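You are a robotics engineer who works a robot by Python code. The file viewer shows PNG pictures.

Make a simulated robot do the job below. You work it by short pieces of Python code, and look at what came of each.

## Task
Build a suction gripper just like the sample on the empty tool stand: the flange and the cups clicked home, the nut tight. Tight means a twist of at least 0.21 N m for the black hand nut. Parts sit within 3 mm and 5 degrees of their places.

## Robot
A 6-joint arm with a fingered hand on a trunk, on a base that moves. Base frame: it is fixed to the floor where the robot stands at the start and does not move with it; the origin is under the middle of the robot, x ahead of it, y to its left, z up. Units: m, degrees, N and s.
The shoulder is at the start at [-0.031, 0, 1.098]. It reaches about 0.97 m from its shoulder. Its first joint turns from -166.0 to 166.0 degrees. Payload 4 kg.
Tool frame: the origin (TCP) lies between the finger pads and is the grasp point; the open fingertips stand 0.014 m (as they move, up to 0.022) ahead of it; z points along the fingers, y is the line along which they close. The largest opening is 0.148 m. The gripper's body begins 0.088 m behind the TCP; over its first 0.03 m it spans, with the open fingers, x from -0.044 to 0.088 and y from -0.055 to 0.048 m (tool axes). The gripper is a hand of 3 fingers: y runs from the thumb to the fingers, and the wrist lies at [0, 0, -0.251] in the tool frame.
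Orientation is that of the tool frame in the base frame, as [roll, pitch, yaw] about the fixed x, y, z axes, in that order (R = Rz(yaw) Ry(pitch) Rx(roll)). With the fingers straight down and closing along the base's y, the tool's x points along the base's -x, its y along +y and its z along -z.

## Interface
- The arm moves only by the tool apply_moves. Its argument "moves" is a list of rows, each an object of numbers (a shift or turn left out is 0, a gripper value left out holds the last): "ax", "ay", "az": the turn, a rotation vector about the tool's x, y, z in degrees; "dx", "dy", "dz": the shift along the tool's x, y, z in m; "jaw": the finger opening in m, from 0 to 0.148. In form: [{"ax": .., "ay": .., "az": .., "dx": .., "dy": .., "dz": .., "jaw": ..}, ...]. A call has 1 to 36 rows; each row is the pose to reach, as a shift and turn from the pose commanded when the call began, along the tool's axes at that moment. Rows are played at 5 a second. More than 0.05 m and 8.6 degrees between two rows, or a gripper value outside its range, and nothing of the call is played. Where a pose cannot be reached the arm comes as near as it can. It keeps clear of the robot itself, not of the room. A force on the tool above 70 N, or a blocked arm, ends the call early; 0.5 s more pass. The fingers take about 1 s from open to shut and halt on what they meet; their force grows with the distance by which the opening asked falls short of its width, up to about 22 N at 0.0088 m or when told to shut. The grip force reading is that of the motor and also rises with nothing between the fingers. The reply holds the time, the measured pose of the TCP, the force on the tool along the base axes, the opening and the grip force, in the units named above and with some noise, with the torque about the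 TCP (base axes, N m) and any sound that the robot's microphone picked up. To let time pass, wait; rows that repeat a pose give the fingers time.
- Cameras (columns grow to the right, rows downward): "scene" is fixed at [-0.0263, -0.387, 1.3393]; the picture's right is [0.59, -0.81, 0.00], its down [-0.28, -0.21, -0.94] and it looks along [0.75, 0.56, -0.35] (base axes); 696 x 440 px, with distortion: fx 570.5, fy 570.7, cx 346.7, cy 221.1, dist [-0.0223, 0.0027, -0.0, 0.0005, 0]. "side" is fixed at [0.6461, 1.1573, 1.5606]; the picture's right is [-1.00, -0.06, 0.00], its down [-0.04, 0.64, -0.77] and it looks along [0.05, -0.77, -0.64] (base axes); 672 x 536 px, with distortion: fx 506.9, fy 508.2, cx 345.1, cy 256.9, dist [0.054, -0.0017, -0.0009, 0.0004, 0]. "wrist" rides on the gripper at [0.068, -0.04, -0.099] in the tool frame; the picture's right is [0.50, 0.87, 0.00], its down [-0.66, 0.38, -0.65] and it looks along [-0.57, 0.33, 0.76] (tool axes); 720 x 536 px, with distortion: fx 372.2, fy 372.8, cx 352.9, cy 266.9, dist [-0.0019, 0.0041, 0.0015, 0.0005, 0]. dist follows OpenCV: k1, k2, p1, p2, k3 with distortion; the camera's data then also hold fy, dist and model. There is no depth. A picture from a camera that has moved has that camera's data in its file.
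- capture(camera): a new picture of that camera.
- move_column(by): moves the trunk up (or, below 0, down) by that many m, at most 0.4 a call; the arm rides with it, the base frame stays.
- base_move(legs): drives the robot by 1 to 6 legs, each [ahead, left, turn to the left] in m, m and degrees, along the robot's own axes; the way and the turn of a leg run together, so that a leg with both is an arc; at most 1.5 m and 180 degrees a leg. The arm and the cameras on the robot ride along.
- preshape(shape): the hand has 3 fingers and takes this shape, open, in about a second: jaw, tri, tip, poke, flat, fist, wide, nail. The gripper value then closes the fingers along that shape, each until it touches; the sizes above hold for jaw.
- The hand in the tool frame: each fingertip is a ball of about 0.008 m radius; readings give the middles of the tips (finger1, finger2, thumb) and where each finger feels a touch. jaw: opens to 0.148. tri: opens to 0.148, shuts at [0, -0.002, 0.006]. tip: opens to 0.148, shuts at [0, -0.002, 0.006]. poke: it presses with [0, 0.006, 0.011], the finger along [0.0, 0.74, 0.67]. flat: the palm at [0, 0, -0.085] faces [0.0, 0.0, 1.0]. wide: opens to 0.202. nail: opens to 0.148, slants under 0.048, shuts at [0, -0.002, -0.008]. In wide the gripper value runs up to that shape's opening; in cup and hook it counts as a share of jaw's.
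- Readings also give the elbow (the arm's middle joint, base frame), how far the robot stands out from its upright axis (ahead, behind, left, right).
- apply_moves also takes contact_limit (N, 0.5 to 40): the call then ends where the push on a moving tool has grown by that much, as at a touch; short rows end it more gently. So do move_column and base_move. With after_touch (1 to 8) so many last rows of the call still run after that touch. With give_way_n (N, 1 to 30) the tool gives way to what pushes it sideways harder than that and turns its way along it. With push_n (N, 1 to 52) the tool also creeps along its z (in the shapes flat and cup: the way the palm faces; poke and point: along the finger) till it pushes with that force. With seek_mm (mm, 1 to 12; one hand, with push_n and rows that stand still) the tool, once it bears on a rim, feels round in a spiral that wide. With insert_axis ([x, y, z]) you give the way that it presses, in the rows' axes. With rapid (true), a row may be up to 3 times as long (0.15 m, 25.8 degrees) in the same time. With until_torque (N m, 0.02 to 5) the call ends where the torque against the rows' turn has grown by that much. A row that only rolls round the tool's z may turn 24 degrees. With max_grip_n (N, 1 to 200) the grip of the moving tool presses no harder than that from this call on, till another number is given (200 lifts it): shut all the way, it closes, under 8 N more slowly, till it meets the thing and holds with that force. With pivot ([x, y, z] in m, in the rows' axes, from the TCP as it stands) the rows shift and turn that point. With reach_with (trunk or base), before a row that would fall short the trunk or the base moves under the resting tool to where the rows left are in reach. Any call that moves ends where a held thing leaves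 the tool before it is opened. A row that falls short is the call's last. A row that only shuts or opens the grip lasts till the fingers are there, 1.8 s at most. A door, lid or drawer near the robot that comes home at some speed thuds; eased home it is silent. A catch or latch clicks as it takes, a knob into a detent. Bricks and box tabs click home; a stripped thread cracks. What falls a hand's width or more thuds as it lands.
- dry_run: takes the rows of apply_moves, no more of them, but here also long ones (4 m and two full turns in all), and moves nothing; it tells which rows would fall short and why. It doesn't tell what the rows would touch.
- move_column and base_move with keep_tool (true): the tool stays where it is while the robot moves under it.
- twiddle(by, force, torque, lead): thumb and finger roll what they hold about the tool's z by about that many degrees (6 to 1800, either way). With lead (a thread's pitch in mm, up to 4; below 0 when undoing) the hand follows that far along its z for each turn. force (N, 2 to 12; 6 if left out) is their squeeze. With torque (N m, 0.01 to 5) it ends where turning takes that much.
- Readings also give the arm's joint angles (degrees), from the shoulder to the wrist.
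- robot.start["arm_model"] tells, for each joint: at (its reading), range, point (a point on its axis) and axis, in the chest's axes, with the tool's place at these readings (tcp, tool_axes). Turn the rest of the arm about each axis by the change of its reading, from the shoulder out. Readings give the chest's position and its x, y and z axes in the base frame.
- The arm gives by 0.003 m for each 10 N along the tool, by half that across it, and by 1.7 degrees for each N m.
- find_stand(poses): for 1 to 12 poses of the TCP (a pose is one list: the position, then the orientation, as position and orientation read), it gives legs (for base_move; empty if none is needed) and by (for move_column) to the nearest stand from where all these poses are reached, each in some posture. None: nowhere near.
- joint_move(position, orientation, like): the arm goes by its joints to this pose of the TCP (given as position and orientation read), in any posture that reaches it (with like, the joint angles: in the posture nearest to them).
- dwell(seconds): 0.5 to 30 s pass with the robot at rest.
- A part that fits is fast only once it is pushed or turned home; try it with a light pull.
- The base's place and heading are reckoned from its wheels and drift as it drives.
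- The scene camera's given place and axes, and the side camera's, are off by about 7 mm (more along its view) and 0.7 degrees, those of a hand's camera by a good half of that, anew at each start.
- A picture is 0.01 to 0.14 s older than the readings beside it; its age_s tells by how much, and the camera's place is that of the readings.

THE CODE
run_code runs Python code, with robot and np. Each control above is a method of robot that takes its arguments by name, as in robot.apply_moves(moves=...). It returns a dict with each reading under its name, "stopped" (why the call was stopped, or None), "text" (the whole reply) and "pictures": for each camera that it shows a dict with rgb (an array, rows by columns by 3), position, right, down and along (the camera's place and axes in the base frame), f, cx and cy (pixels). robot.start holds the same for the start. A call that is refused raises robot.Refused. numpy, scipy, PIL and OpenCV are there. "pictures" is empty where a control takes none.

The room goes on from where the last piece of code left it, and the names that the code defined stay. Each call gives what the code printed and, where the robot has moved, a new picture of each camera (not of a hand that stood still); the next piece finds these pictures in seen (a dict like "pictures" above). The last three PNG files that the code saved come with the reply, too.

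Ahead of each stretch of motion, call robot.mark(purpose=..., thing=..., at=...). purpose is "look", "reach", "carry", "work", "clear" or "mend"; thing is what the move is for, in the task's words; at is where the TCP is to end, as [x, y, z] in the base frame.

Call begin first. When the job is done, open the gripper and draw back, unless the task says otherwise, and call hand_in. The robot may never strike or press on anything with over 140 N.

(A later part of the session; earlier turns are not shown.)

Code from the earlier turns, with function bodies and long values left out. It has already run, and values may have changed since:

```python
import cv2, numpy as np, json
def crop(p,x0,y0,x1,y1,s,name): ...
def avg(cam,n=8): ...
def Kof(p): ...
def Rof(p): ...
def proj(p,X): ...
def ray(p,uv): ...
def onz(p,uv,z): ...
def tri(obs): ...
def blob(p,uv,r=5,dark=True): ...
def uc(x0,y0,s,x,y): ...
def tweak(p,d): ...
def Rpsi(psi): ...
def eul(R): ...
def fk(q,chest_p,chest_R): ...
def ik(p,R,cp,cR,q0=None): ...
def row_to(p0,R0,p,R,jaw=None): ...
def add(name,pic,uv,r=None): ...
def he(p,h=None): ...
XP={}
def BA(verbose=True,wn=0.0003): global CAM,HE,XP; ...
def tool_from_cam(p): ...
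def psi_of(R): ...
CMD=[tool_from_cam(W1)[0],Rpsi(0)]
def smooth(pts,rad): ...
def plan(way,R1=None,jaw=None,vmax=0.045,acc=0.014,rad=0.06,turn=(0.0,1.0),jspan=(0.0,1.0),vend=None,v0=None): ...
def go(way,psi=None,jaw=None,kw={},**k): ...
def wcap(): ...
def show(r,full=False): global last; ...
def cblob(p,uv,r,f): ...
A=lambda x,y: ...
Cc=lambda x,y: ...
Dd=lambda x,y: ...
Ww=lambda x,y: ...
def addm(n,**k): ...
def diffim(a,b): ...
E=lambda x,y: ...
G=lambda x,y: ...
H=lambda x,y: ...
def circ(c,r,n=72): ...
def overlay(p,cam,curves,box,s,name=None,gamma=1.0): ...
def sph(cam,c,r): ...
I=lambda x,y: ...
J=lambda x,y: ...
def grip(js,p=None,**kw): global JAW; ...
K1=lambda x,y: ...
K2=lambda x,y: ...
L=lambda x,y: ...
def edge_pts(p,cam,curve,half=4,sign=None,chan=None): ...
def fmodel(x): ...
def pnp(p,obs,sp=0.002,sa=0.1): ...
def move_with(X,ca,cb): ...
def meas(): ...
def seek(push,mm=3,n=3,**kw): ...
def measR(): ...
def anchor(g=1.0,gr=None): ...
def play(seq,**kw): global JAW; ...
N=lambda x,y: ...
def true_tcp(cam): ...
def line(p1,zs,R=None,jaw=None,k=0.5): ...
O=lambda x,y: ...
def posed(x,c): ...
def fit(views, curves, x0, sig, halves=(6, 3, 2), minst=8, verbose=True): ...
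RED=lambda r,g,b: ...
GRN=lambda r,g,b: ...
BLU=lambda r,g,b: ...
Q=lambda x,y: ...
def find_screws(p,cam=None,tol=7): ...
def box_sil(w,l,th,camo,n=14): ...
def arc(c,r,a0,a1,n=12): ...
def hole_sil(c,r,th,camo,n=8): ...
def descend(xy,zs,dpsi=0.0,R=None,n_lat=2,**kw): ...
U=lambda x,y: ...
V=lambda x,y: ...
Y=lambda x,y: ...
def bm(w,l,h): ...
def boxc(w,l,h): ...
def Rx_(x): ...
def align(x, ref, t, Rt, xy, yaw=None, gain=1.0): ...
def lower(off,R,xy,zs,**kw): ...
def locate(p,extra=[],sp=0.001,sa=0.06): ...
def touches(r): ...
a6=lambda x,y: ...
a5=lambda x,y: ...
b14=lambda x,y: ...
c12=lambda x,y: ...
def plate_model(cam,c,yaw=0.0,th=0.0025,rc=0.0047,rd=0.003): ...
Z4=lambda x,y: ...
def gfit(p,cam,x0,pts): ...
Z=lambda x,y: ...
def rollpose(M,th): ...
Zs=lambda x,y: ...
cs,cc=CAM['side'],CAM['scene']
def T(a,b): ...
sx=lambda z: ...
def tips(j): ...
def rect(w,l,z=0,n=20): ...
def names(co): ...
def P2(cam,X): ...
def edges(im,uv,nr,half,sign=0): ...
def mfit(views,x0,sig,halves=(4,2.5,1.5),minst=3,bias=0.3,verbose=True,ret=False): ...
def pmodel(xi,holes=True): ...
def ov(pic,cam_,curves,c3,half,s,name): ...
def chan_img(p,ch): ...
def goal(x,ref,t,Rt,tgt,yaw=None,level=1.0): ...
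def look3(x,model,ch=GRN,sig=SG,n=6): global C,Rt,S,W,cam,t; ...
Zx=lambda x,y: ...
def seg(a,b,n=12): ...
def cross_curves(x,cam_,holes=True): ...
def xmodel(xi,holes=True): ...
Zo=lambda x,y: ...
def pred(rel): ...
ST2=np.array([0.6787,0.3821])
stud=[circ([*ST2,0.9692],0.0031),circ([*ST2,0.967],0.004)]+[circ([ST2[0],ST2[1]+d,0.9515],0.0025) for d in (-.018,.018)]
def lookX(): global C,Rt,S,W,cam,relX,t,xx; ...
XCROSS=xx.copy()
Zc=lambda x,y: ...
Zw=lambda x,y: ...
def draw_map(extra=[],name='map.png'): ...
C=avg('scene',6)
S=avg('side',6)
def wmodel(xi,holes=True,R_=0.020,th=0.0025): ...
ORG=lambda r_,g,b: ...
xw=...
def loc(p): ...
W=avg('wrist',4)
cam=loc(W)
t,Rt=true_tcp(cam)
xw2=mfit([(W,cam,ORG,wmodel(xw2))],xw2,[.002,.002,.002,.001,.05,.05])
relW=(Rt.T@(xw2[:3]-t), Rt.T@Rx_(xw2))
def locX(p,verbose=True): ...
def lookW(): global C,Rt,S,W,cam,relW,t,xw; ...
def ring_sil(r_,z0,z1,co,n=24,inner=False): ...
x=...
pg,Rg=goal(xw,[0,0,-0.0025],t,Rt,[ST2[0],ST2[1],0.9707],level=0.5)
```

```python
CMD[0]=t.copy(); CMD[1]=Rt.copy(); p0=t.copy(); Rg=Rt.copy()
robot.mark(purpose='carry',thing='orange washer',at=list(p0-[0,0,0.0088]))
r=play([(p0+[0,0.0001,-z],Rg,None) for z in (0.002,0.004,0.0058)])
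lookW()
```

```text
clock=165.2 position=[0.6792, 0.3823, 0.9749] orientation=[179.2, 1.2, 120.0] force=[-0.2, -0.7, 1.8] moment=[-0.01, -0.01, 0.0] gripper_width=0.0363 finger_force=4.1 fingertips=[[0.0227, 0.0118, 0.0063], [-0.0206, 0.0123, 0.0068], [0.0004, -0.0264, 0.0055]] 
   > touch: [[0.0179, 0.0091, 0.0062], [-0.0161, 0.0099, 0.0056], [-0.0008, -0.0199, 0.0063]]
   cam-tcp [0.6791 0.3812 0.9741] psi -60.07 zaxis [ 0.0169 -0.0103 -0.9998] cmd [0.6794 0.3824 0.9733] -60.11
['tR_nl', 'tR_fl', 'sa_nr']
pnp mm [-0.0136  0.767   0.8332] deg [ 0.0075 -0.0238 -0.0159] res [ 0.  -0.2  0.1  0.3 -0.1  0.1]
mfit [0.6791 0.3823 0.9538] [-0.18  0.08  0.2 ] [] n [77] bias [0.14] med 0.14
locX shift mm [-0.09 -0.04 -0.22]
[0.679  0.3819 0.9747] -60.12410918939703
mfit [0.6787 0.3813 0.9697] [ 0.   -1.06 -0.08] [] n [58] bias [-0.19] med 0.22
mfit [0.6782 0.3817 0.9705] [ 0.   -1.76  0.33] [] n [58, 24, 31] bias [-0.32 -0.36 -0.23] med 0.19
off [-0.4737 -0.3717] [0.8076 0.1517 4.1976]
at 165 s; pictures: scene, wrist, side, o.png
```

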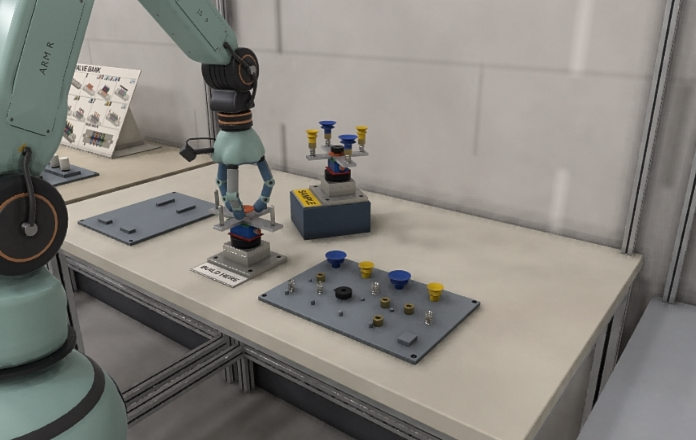

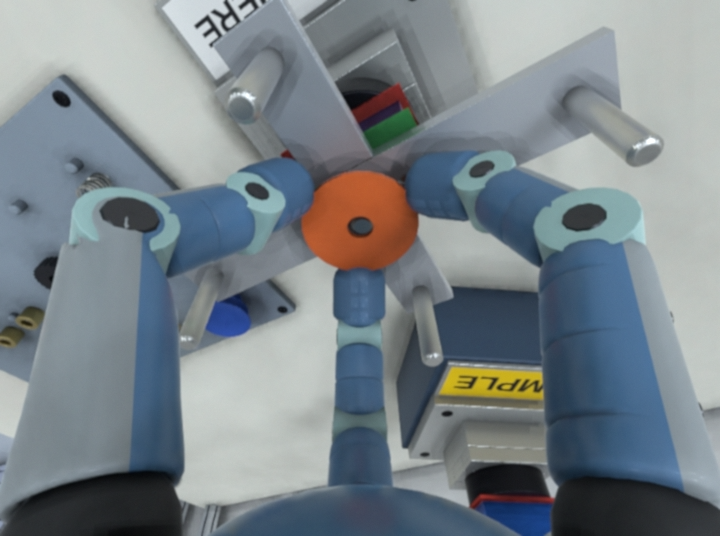

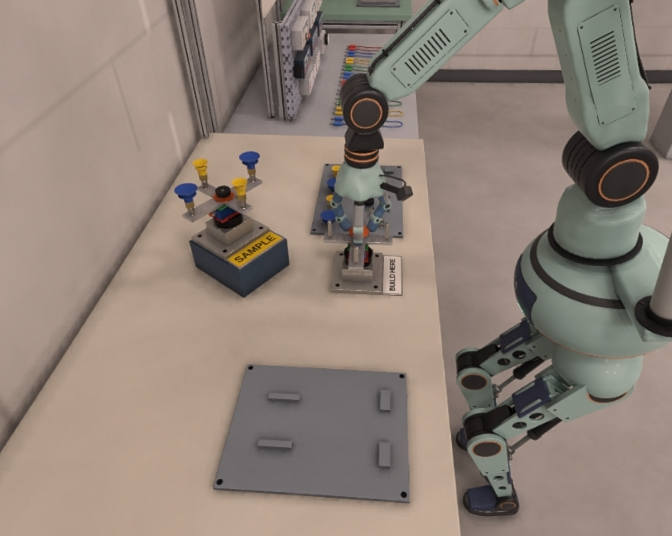

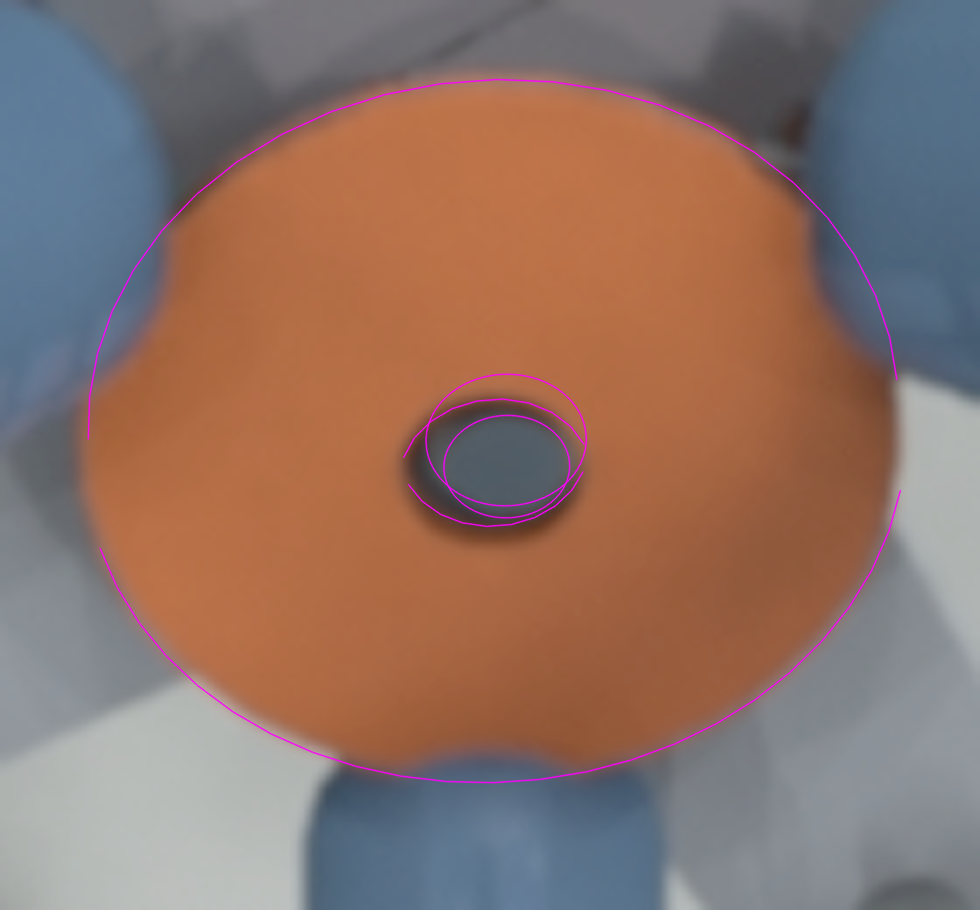

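```python
CMD[0]=t.copy(); CMD[1]=Rt.copy(); p0=t.copy()
d=np.array([0.0004,0.0005,0])
robot.mark(purpose='carry',thing='orange washer',at=list(p0+d-[0,0,0.002]))
r=play([(p0+d+[0,0,z],Rg,None) for z in (0.0006,0.0003,-0.001,-0.0022)])
lookW()
```

```text
clock=166.3 position=[0.6786, 0.3812, 0.9724] orientation=[179.3, 1.2, 120.0] force=[1.0, 0.6, 0.4] moment=[-0.02, 0.05, 0.04] gripper_width=0.0363 finger_force=3.7 fingertips=[[0.0231, 0.0129, 0.0059], [-0.0206, 0.0123, 0.0068], [0.0004, -0.0264, 0.0055]] 
   > touch: [[0.0184, 0.0093, 0.0052], [-0.0157, 0.0097, 0.0062], [-0.001, -0.0201, 0.0057]]
   cam-tcp [0.6792 0.3815 0.9711] psi -60.05 zaxis [ 0.019  -0.0107 -0.9998] cmd [0.6794 0.3824 0.9725] -60.11
['tR_nl', 'tR_fl', 'sa_nr']
pnp mm [-0.3781  0.4331  0.1232] deg [0.0012 0.0092 0.0058] res [-0.1 -0.   0.1  0.  -0.  -0. ]
mfit [0.6788 0.3823 0.9535] [-0.13  0.06  0.13] [] n [77] bias [0.16] med 0.1
locX shift mm [0.21 0.04 0.06]
[0.6791 0.382  0.9713] -60.1381663895108
mfit [0.6787 0.3815 0.966 ] [ 0.   -2.15  0.56] [] n [54] bias [-0.22] med 0.23
mfit [0.6783 0.3817 0.9666] [ 0.   -2.19  0.88] [] n [54, 25, 30] bias [-0.31 -0.4  -0.21] med 0.22
off [-0.3576 -0.37  ] [0.7163 0.2917 4.7645]
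at 166 s; pictures: scene, wrist, side, o.png
```

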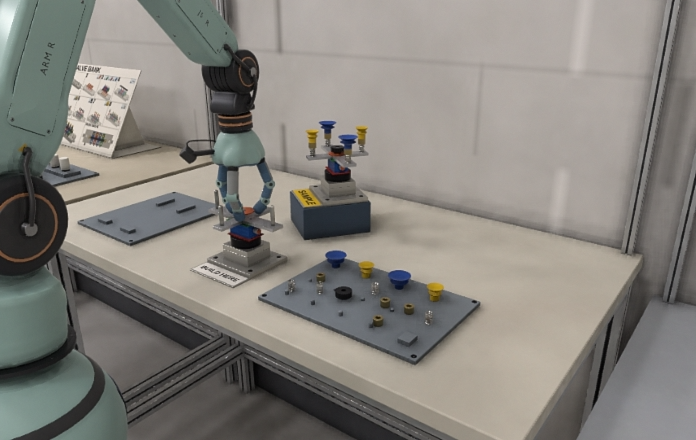

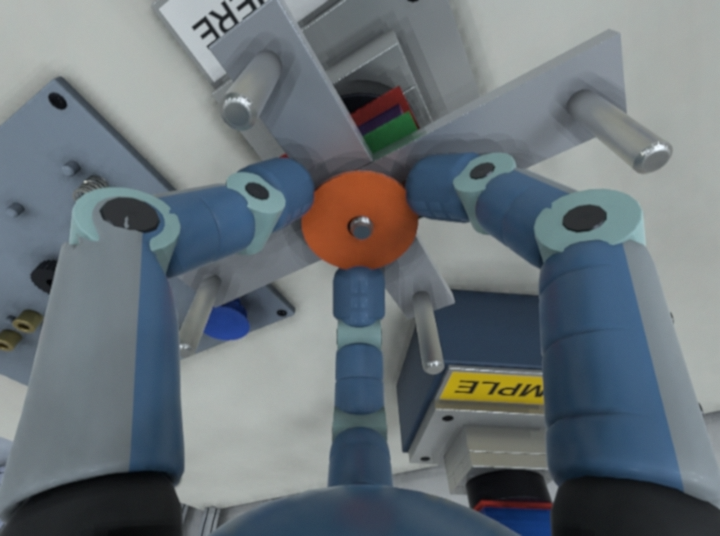

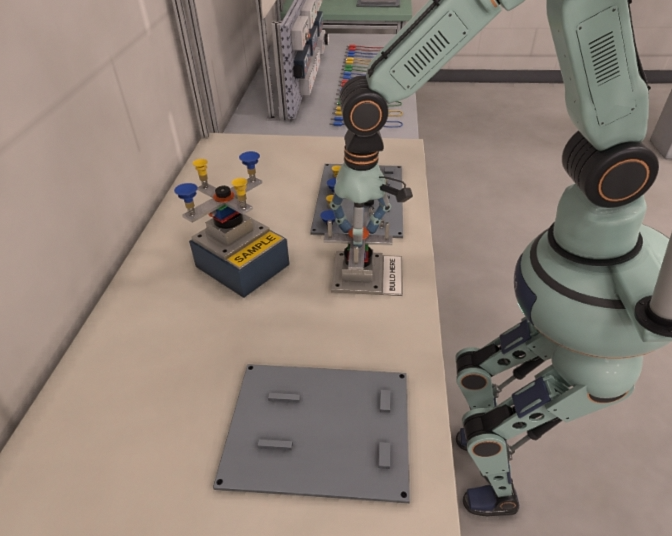

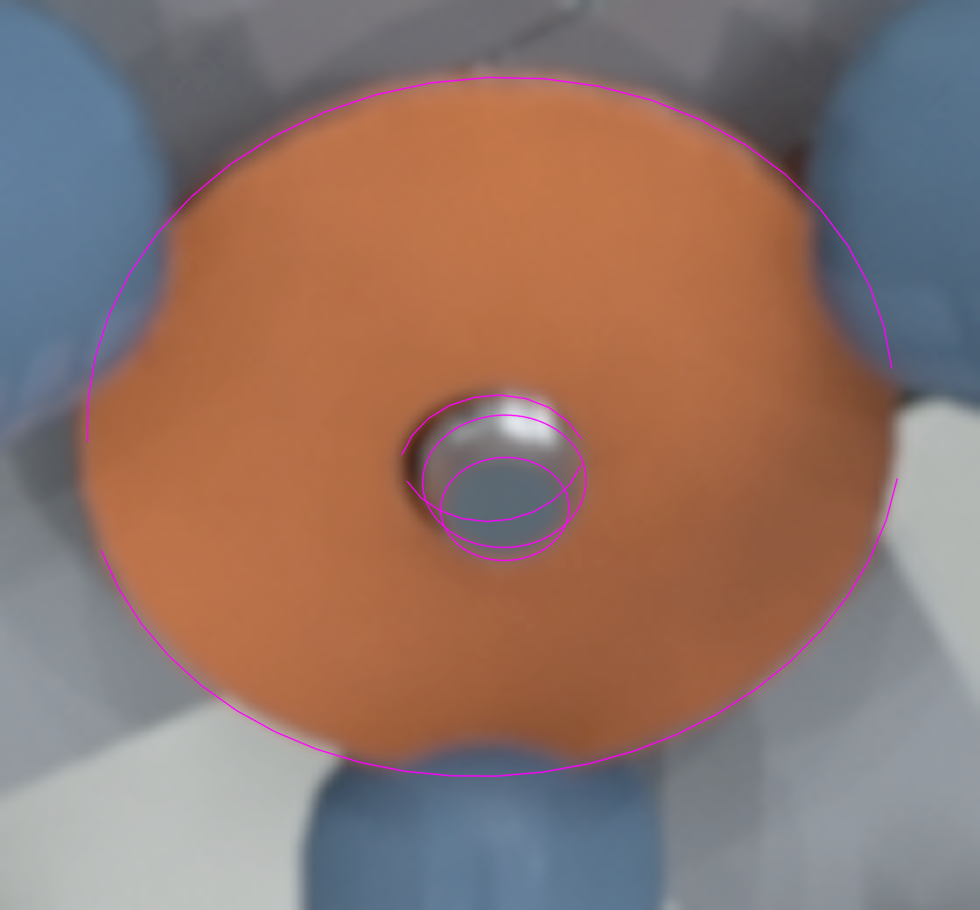

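```python
CMD[0]=t.copy(); CMD[1]=Rt.copy()
robot.mark(purpose='clear',thing='orange washer',at=list(t))
r=grip([0.048],max_grip_n=200)
W=avg('wrist',4); C=avg('scene',8); S=avg('side',6); cam=locX(W); t,Rt=true_tcp(cam); print(t,psi_of(Rt))
x=np.r_[ST2,0.9562,0,0,0]
x=mfit([(W,cam,ORG,wmodel(x,False))],x,[.002,.002,.002,.001,.05,.05],halves=(8,4,2))
xw=mfit([(W,cam,ORG,wmodel(x,False)),(C,cc,ORG,wmodel(x,False)),(S,cs,ORG,wmodel(x,False))],x,[.002,.002,.002,.001,.05,.05],halves=(2,1.5))
overlay(W,cam,wmodel(xw)(xw,cam)+stud[:2],(290,140,430,270),7,'o.png',gamma=0.7)
ov(C,cc,[],XP['nut'],22,20,'c.png')
```

```text
clock=167.3 position=[0.6786, 0.3812, 0.9725] orientation=[179.3, 1.2, 120.0] force=[-0.4, -1.0, 0.4] moment=[0.01, 0.01, 0.01] gripper_width=0.0467 finger_force=0.1 fingertips=[[0.0281, 0.0155, 0.0063], [-0.0269, 0.0163, 0.0058], [-0.0004, -0.0313, 0.0056]] 
   > mean force: [0.03, 0.2, 0.19]
   cam-tcp [0.6791 0.3815 0.9712] psi -60.05 zaxis [ 0.0192 -0.0107 -0.9998] cmd [0.6791 0.382  0.9713] -60.14
['tR_nl', 'tR_fl', 'sa_nr']
pnp mm [-0.3136  0.4078  0.1086] deg [0.0017 0.0073 0.0056] res [-0.1 -0.   0.1  0.   0.  -0. ]
mfit [0.6788 0.3823 0.9535] [-0.13  0.06  0.13] [] n [88] bias [0.14] med 0.11
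locX shift mm [0.21 0.02 0.06]
[0.679  0.382  0.9714] -60.14218522221743
mfit [0.6799 0.3818 0.9549] [0.   0.51 1.37] [] n [48] bias [-0.1] med 0.12
mfit [0.6792 0.3822 0.9563] [0.   0.53 1.55] [] n [48, 23, 31] bias [-0.58 -0.41 -0.22] med 0.11
at 167 s; pictures: scene, wrist, side, o.png, c.png
```

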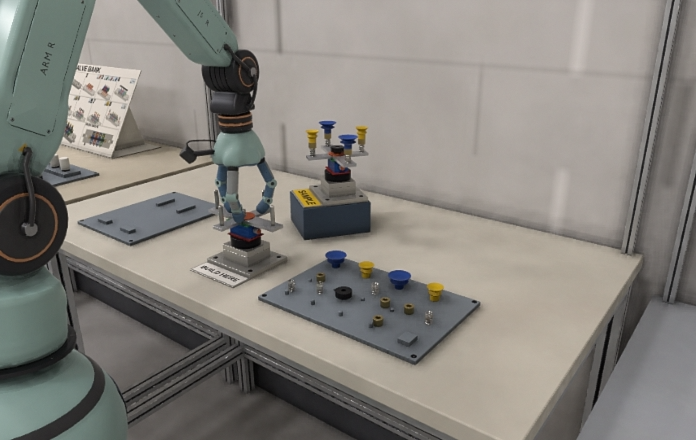

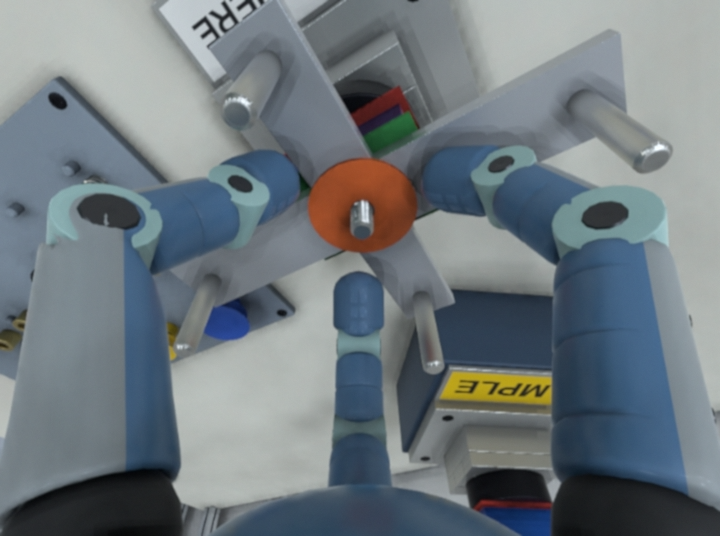

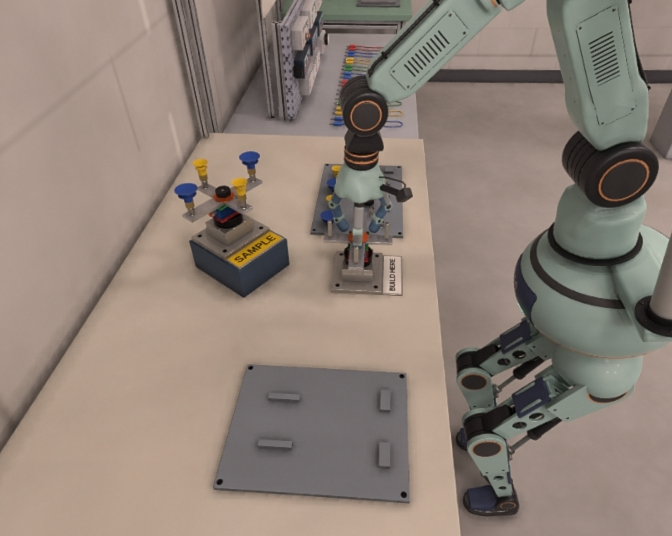

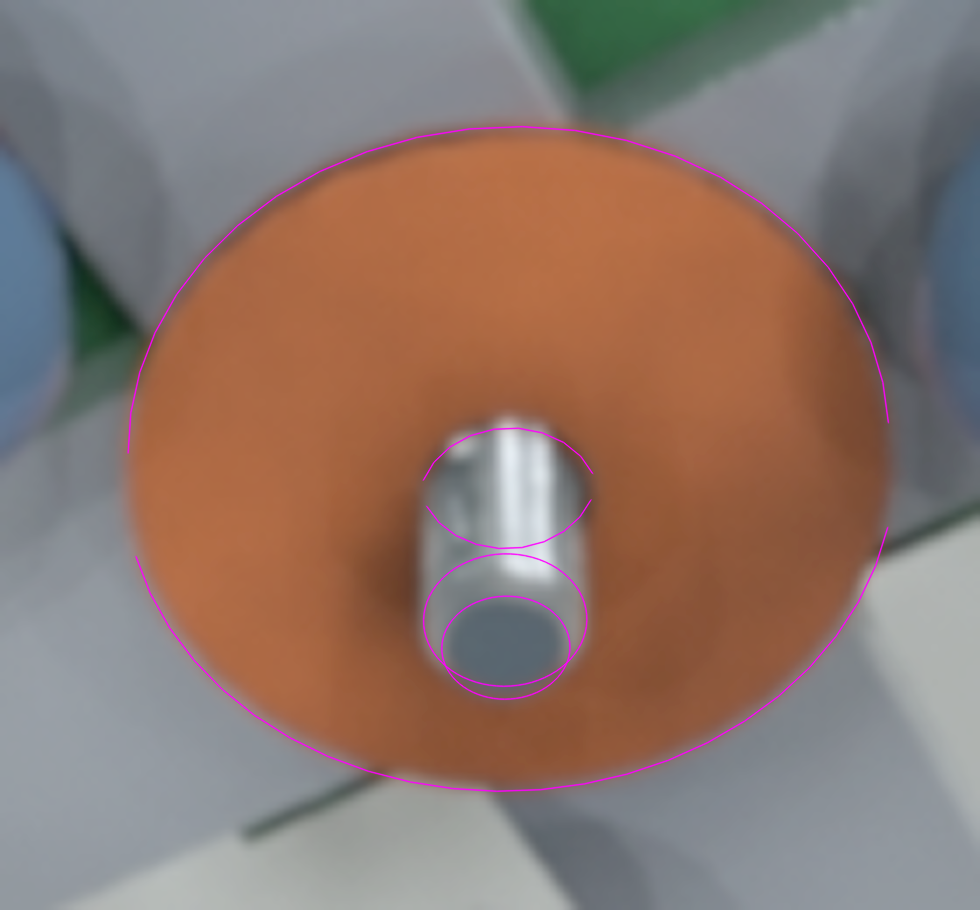

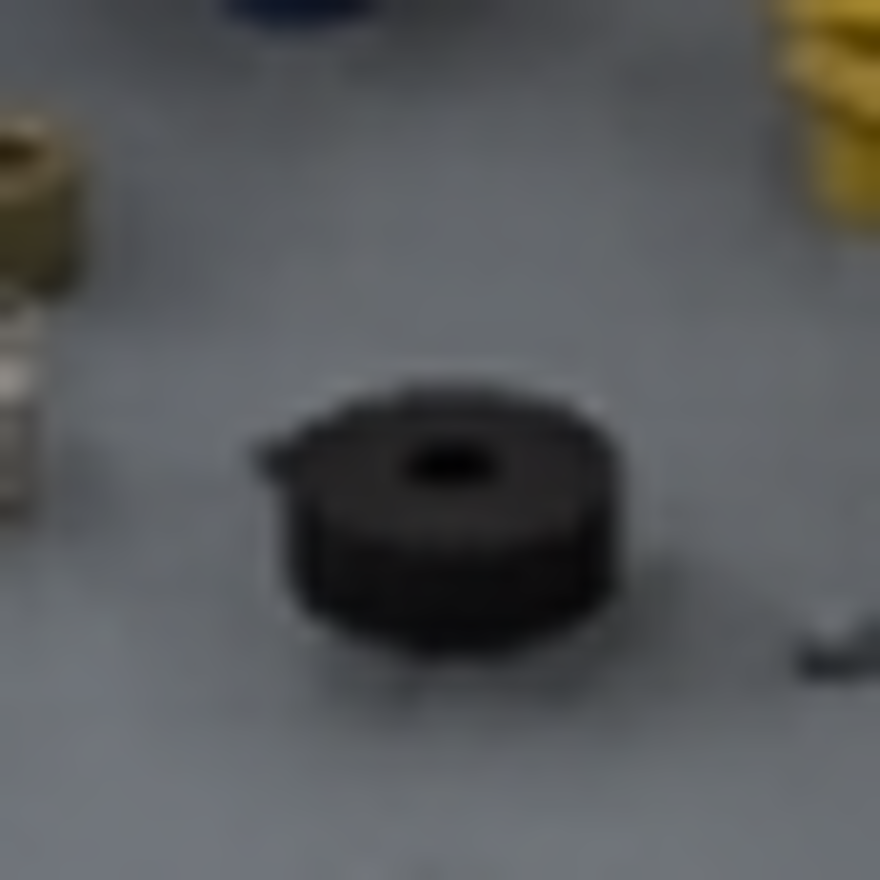

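```python
C_env,t_env,R_env=C,t.copy(),Rt.copy()
CMD[0]=t.copy(); CMD[1]=Rt.copy()
tg=np.r_[XP['nut'][:2],0.905]
robot.mark(purpose='reach',thing='black hand nut',at=list(tg))
r=go([t+[0,0,0.052],np.array([0.672,0.25,1.02]),tg+[0.002,0.02,0.05],tg+[0,0,0.025],tg],psi=-20,jaw=0.036,rad=0.025,turn=(0.3,0.85),jspan=(0.3,0.6),vmax=0.04,acc=0.012)
W=avg('wrist',6); C=avg('scene',6); S=avg('side',6); cam=loc(W); t,Rt=true_tcp(cam); print(t,psi_of(Rt))
crop(W,260,110,460,290,5,'o.png')
```

```text
clock=170.3 position=[0.6638, 0.1363, 0.904] orientation=[179.9, -0.1, 160.0] force=[-0.1, 0.1, -0.4] moment=[0.02, 0.01, 0.01] gripper_width=0.0363 finger_force=0.0 fingertips=[[0.023, 0.0132, 0.0059], [-0.0228, 0.0129, 0.0063], [-0.0001, -0.026, 0.0061]] 
   cam-tcp [0.6634 0.1363 0.9044] psi -19.99 zaxis [-0.      0.0037 -1.    ] cmd [0.6649 0.1373 0.905 ] -20.0
['st_fr']
pnp mm [0.1578 0.04   0.212 ] deg [ 0.0031 -0.003  -0.0018] res [0. 0.]
[0.6636 0.1364 0.9046] -19.990634343414076
at 170 s; pictures: scene, wrist, side, o.png
```

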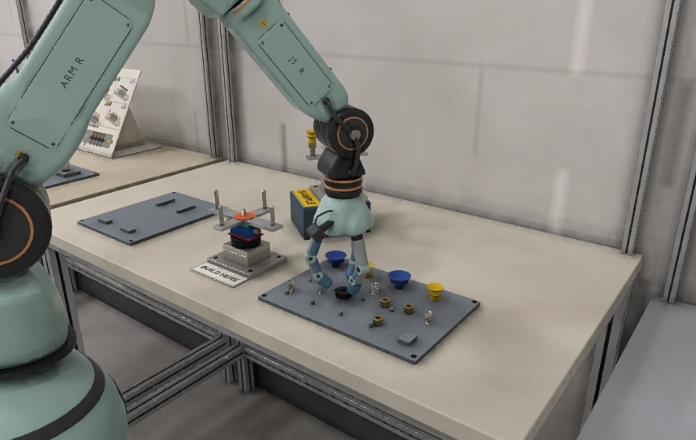

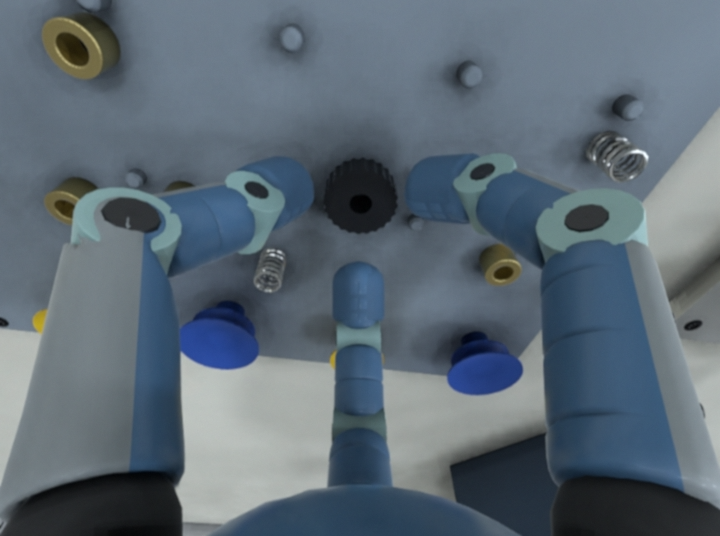

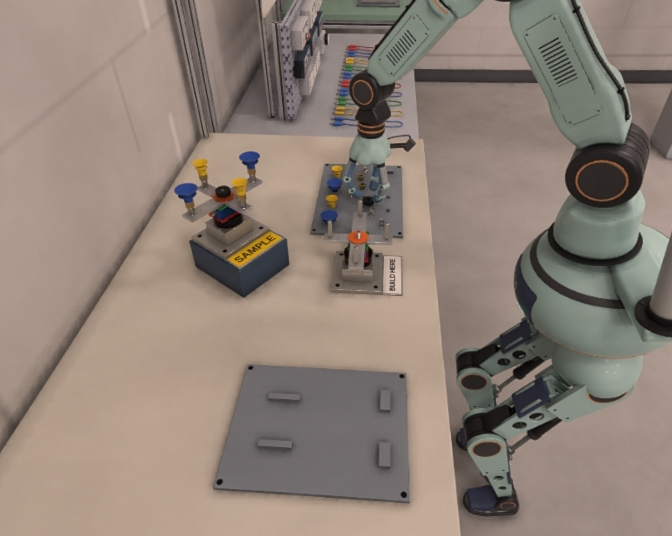

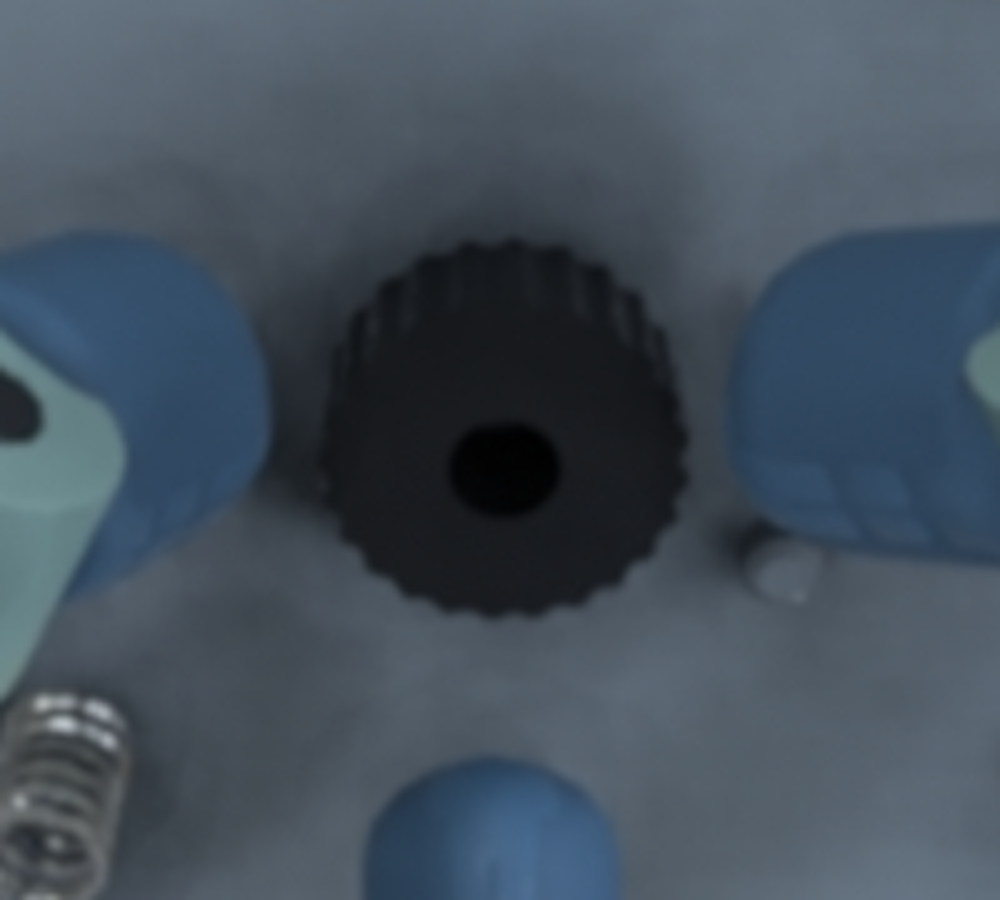

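```python
WT3,camT3=W,cam
def nmodel(xi,holes=True):
    cache={}
    def m(x,cam_):
        if id(cam_) not in cache:
            cache[id(cam_)]=Rx_(xi).T@(np.array(cam_['position'])-xi[:3])
        co=cache[id(cam_)]; R_,h,rh=(x[6:9] if len(x)>6 else NUT)
        return [posed(x[:6],c) for c in ring_sil(R_,0,-h,co)+([circ([0,0,0],rh,24)] if holes else [])]
    return m
x0=np.r_[XP['nut'],0,0,0,0.0135,0.010,0.0041]
LOG=lambda r_,g,b: 60*np.log((r_+g+b)/3+8)
xn=mfit([(W,cam,LOG,nmodel(x0)),(C,cc,LOG,nmodel(x0,False))],x0,[.002,.002,.001,.001,.005,.005,.002,.003,.001])
overlay(W,cam,nmodel(xn)(xn,cam),(310,140,410,250),9,'o.png',gamma=0.6)
# finger2 outline, in its own vertical plane
az=np.radians(330); u_=np.array([np.cos(az),np.sin(az),0])
cur=[np.array([t_env+u_*r_+[0,0,z] for z in np.linspace(-0.02,0.09,12)]) for r_ in (0.03,0.04,0.05,0.06,0.07)]+[np.array([t_env+u_*r_+[0,0,z] for r_ in np.linspace(0.0,0.08,9)]) for z in (-0.01,0,0.01,0.02,0.03,0.04,0.05)]
ov(C_env,cc,cur,t_env+u_*0.04+[0,0,0.03],36,14,'c.png')
```

```text
mfit [0.6643 0.1363 0.8822] [0.   0.05 0.11] [0.0137 0.0103 0.0041] n [68, 40] bias [0.03 0.07] med 0.15
at 170 s; pictures: o.png, c.png
```

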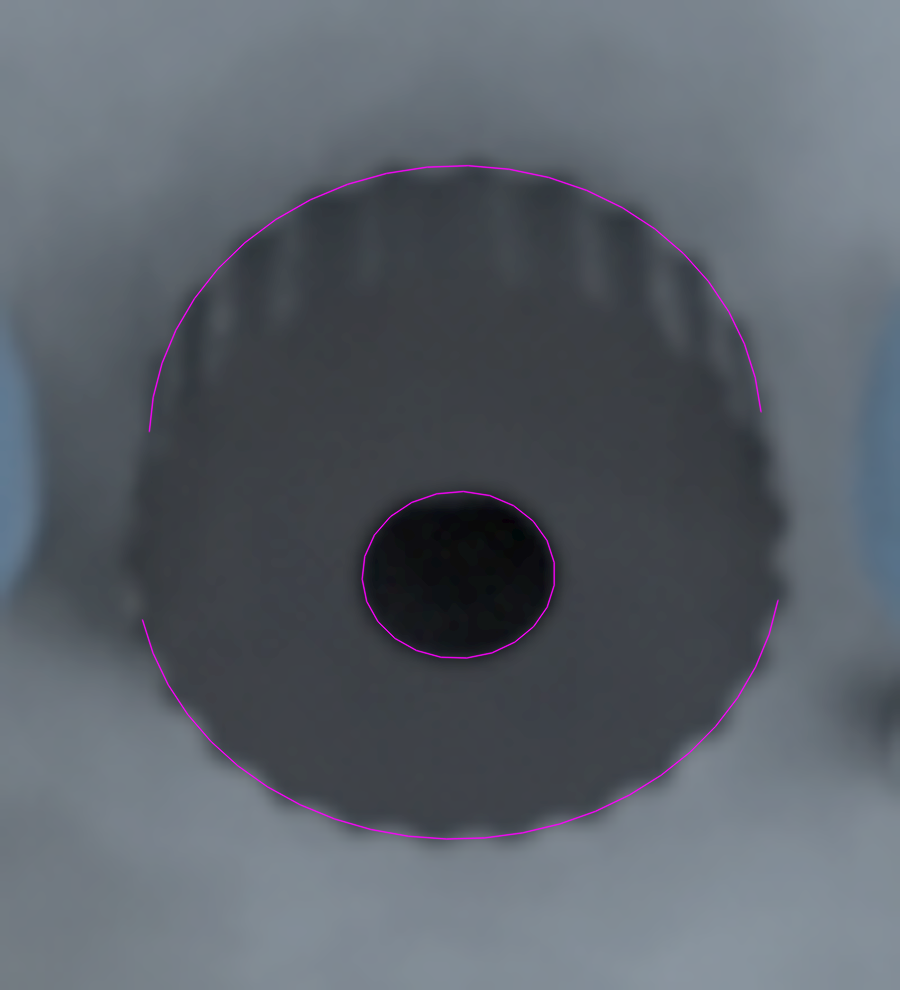

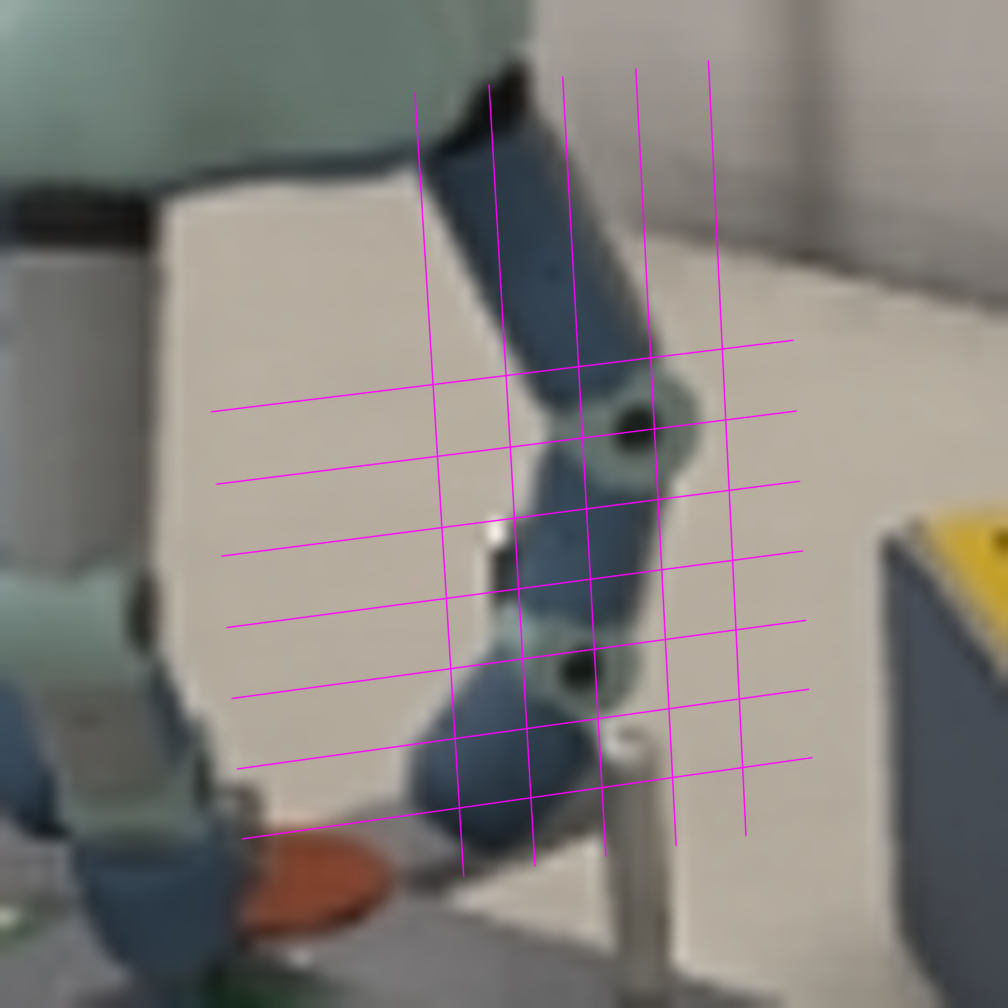

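```python
NUT=xn[6:9].copy(); xn=xn[:6]
CMD[0]=t.copy(); CMD[1]=Rt.copy()
robot.mark(purpose='reach',thing='black hand nut',at=[xn[0],xn[1],0.8846])
r=descend(xn[:2],[0.901,0.895,0.890,0.8865,0.8843],R=Rpsi(-20),contact_limit=3)
W=avg('wrist',4); cam=loc(W); t,Rt=true_tcp(cam); print(t,psi_of(Rt))
x=mfit([(W,cam,LOG,nmodel(xn))],xn,[.002,.002,.001,.001,.003,.003]); print((t-x[:3])*1000)
```

```text
clock=171.8 position=[0.6653, 0.1366, 0.8845] orientation=[180.0, 0.0, 160.0] force=[0.2, 0.0, -0.1] moment=[-0.01, -0.02, 0.01] gripper_width=0.0363 finger_force=0.0 fingertips=[[0.023, 0.0132, 0.0059], [-0.0228, 0.0129, 0.0063], [-0.0001, -0.026, 0.0061]] 
Traceback (most recent call last):
  File "code138", line 4, in <module>
    r=descend(xn[:2],[0.901,0.895,0.890,0.8865,0.8843],R=Rpsi(-20),contact_limit=3)
  File "code39", line 9, in descend
    return play(seq,**kw)
  File "code28", line 27, in play
    show(r);return r
    ~~~~^^^
  File "code12", line 14, in show
    p,R=tool_from_cam(wcap());LOG.append((np.array(r['position']),p,R,CMD[0].copy()))
                              ^^^^^^^^^^
AttributeError: 'function' object has no attribute 'append'
at 172 s; pictures: scene, wrist, side
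```

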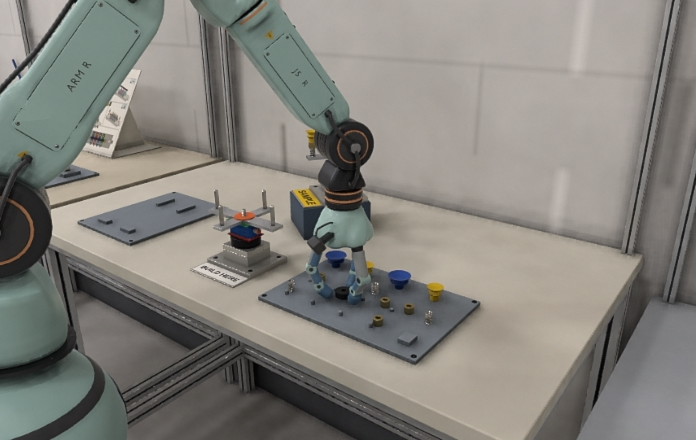

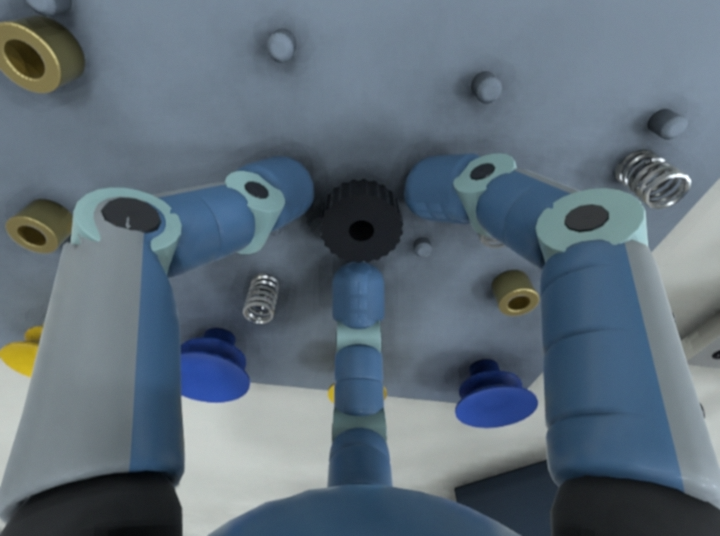

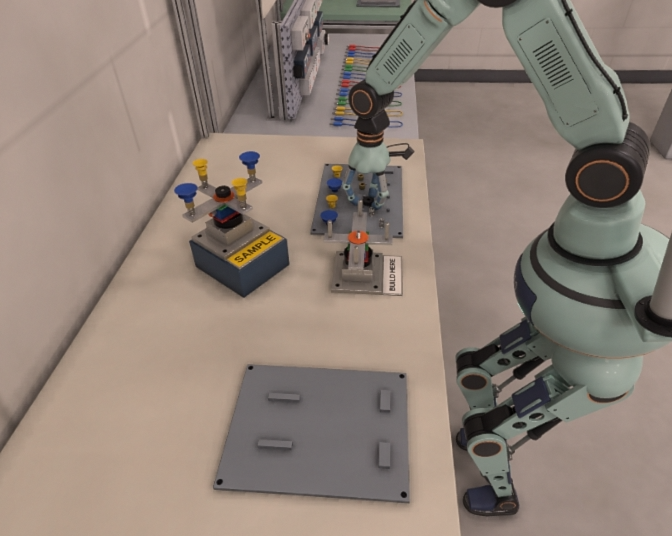

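```python
LGC=LOG; LOG=[]
W=avg('wrist',4); cam=loc(W); t,Rt=true_tcp(cam); print(t,psi_of(Rt))
WT4,camT4=W,cam
x=mfit([(W,cam,LGC,nmodel(xn))],xn,[.002,.002,.001,.001,.003,.003]); print((t-x[:3])*1000)
CMD[0]=t.copy(); CMD[1]=Rt.copy()
if np.linalg.norm((t-x[:3])[:2])<0.002 and 0.001<(t-x[:3])[2]<0.0036:
    r=grip([0.0],max_grip_n=10)
    W=avg('wrist',4); cam=loc(W); t,Rt=true_tcp(cam); print(t,psi_of(Rt))
    xn=mfit([(W,cam,LGC,nmodel(x))],x,[.002,.002,.001,.001,.03,.03]); print((t-xn[:3])*1000)
```

```text
[0.6639 0.1374 0.8842] -20.060514975688367
mfit [0.6629 0.1369 0.882 ] [0.   0.04 0.11] [] n [59] bias [-0.03] med 0.13
[1.0126 0.5423 2.1982]
clock=173.2 position=[0.6652, 0.1365, 0.8845] orientation=[179.9, 0.0, 160.0] force=[-0.4, -0.2, 0.0] moment=[-0.01, 0.03, 0.04] gripper_width=0.0239 finger_force=10.0 fingertips=[[0.0169, 0.0101, 0.0051], [-0.016, 0.0102, 0.0051], [-0.0004, -0.018, 0.0048]] 
   > mean force: [0.15, -0.06, 0.11]
   > touch: [[0.0135, 0.0074, 0.0054], [-0.0108, 0.0069, 0.0047], [0.0002, -0.0127, 0.0049]]
   cam-tcp [0.6637 0.1374 0.8842] psi -20.07 zaxis [-0.0004  0.0035 -1.    ] cmd [0.6639 0.1374 0.8842] -20.06
[0.6637 0.1374 0.8842] -20.070432828227847
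mfit [0.6636 0.1374 0.8821] [0.   0.3  0.32] [] n [49] bias [-0.1] med 0.13
[0.0438 0.0191 2.1191]
at 173 s; pictures: scene, wrist, side
```

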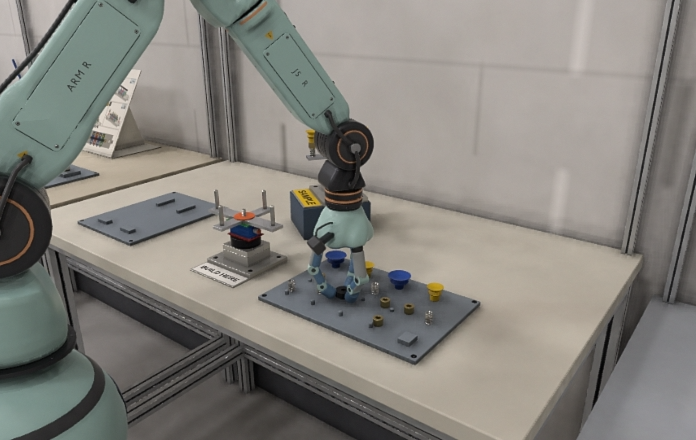

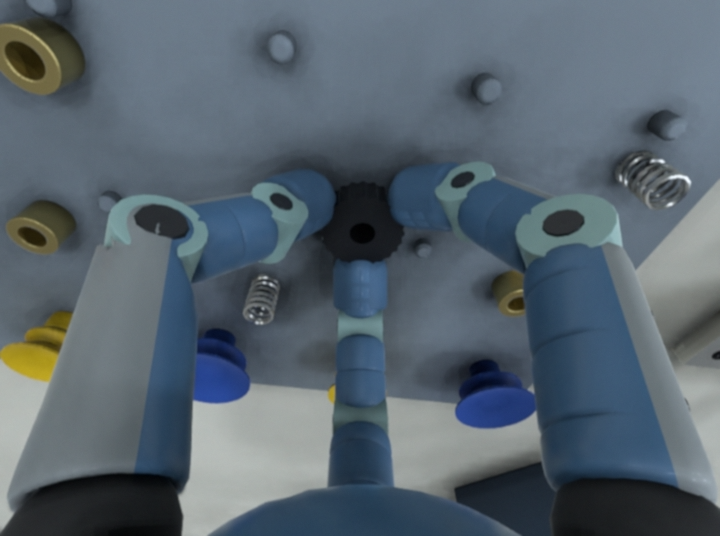

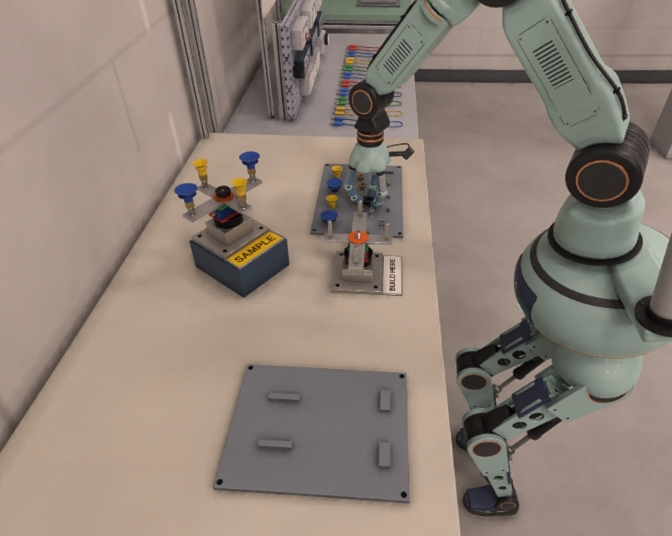

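```python
CMD[0]=t.copy(); CMD[1]=Rt.copy()
relN=(Rt.T@(xn[:3]-t), Rt.T@Rx_(xn))
pg=np.array([ST2[0]-0.001,ST2[1]+0.0003,0.9905])
robot.mark(purpose='carry',thing='black hand nut',at=list(pg))
r=go([t+[0,0,0.05],np.array([0.67,0.24,1.02]),pg+[0,-0.02,0.034],pg+[0,0,0.02],pg],psi=62,rad=0.025,vmax=0.035,acc=0.011,turn=(0.15,0.8))
def lookN():
    global W,C,S,cam,t,Rt,xn,relN
    W=avg('wrist',4); C=avg('scene',6); S=avg('side',6); cam=locX(W); t,Rt=true_tcp(cam); print(t,psi_of(Rt))
    x=pred(relN); x[3]=0
    xn=mfit([(W,cam,LGC,nmodel(x))],x,[.002,.002,.0005,.001,.03,.03])
    relN=(Rt.T@(xn[:3]-t), Rt.T@Rx_(xn)); b=posed(xn,np.array([[0,0,-0.015]]))[0]; print('bottom',b,'off',(b[:2]-ST2)*1000,(t-xn[:3])*1000)
    overlay(W,cam,nmodel(xn)(xn,cam)+stud[:2],(290,150,430,280),7,'o.png',gamma=0.6)
    ov(C,cc,nmodel(xn)(xn,cc)+stud[:2],xn[:3],25,18,'c.png'); ov(S,cs,nmodel(xn)(xn,cs)+stud[:2],xn[:3],22,20,'s.png')
lookN(); print(r['text'].split('joint angles')[1][:160])
```

```text
clock=177.0 position=[0.6784, 0.3827, 0.9904] orientation=[-179.8, -0.3, -118.0] force=[0.0, -0.1, -0.9] moment=[-0.02, 0.01, 0.0] gripper_width=0.0241 finger_force=10.3 fingertips=[[0.0169, 0.0101, 0.0051], [-0.0171, 0.0104, 0.0059], [-0.0004, -0.018, 0.0048]] 
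   > touch: [[0.0124, 0.0069, 0.0056], [-0.0117, 0.0071, 0.0062], [0.0, -0.0128, 0.0052]]
   cam-tcp [0.6779 0.3818 0.9891] psi 62.0 zaxis [ 0.0014 -0.0087 -1.    ] cmd [0.6777 0.3824 0.9905] 62.0
['st_nr', 'st_fr']
pnp mm [-1.9584  0.6691  0.293 ] deg [ 0.0082  0.0135 -0.0019] res [ 0.1  0.1 -0.  -0. ]
mfit [0.6787 0.3827 0.9536] [-0.15  0.04  0.15] [] n [61] bias [0.16] med 0.11
locX shift mm [ 0.28 -0.43 -0.05]
[0.6762 0.3821 0.9894] 61.91976798594439
mfit [0.6765 0.3822 0.9874] [-0.  -1.7  0.5] [] n [47] bias [0.31] med 0.13
bottom [0.6764 0.3817 0.9724] off [-2.2989 -0.3743] [-0.3358 -0.1108  2.0126]
: [-7.3, 9.8, 0.0, 113.0, -2.0, 48.5, -143.5]
elbow: [0.3961, 0.3468, 1.441]
joints allow a turn about the tool's z of: [310.0, -30.0]
trunk travel left (down,
at 177 s; pictures: scene, wrist, side, o.png, c.png, s.png
```

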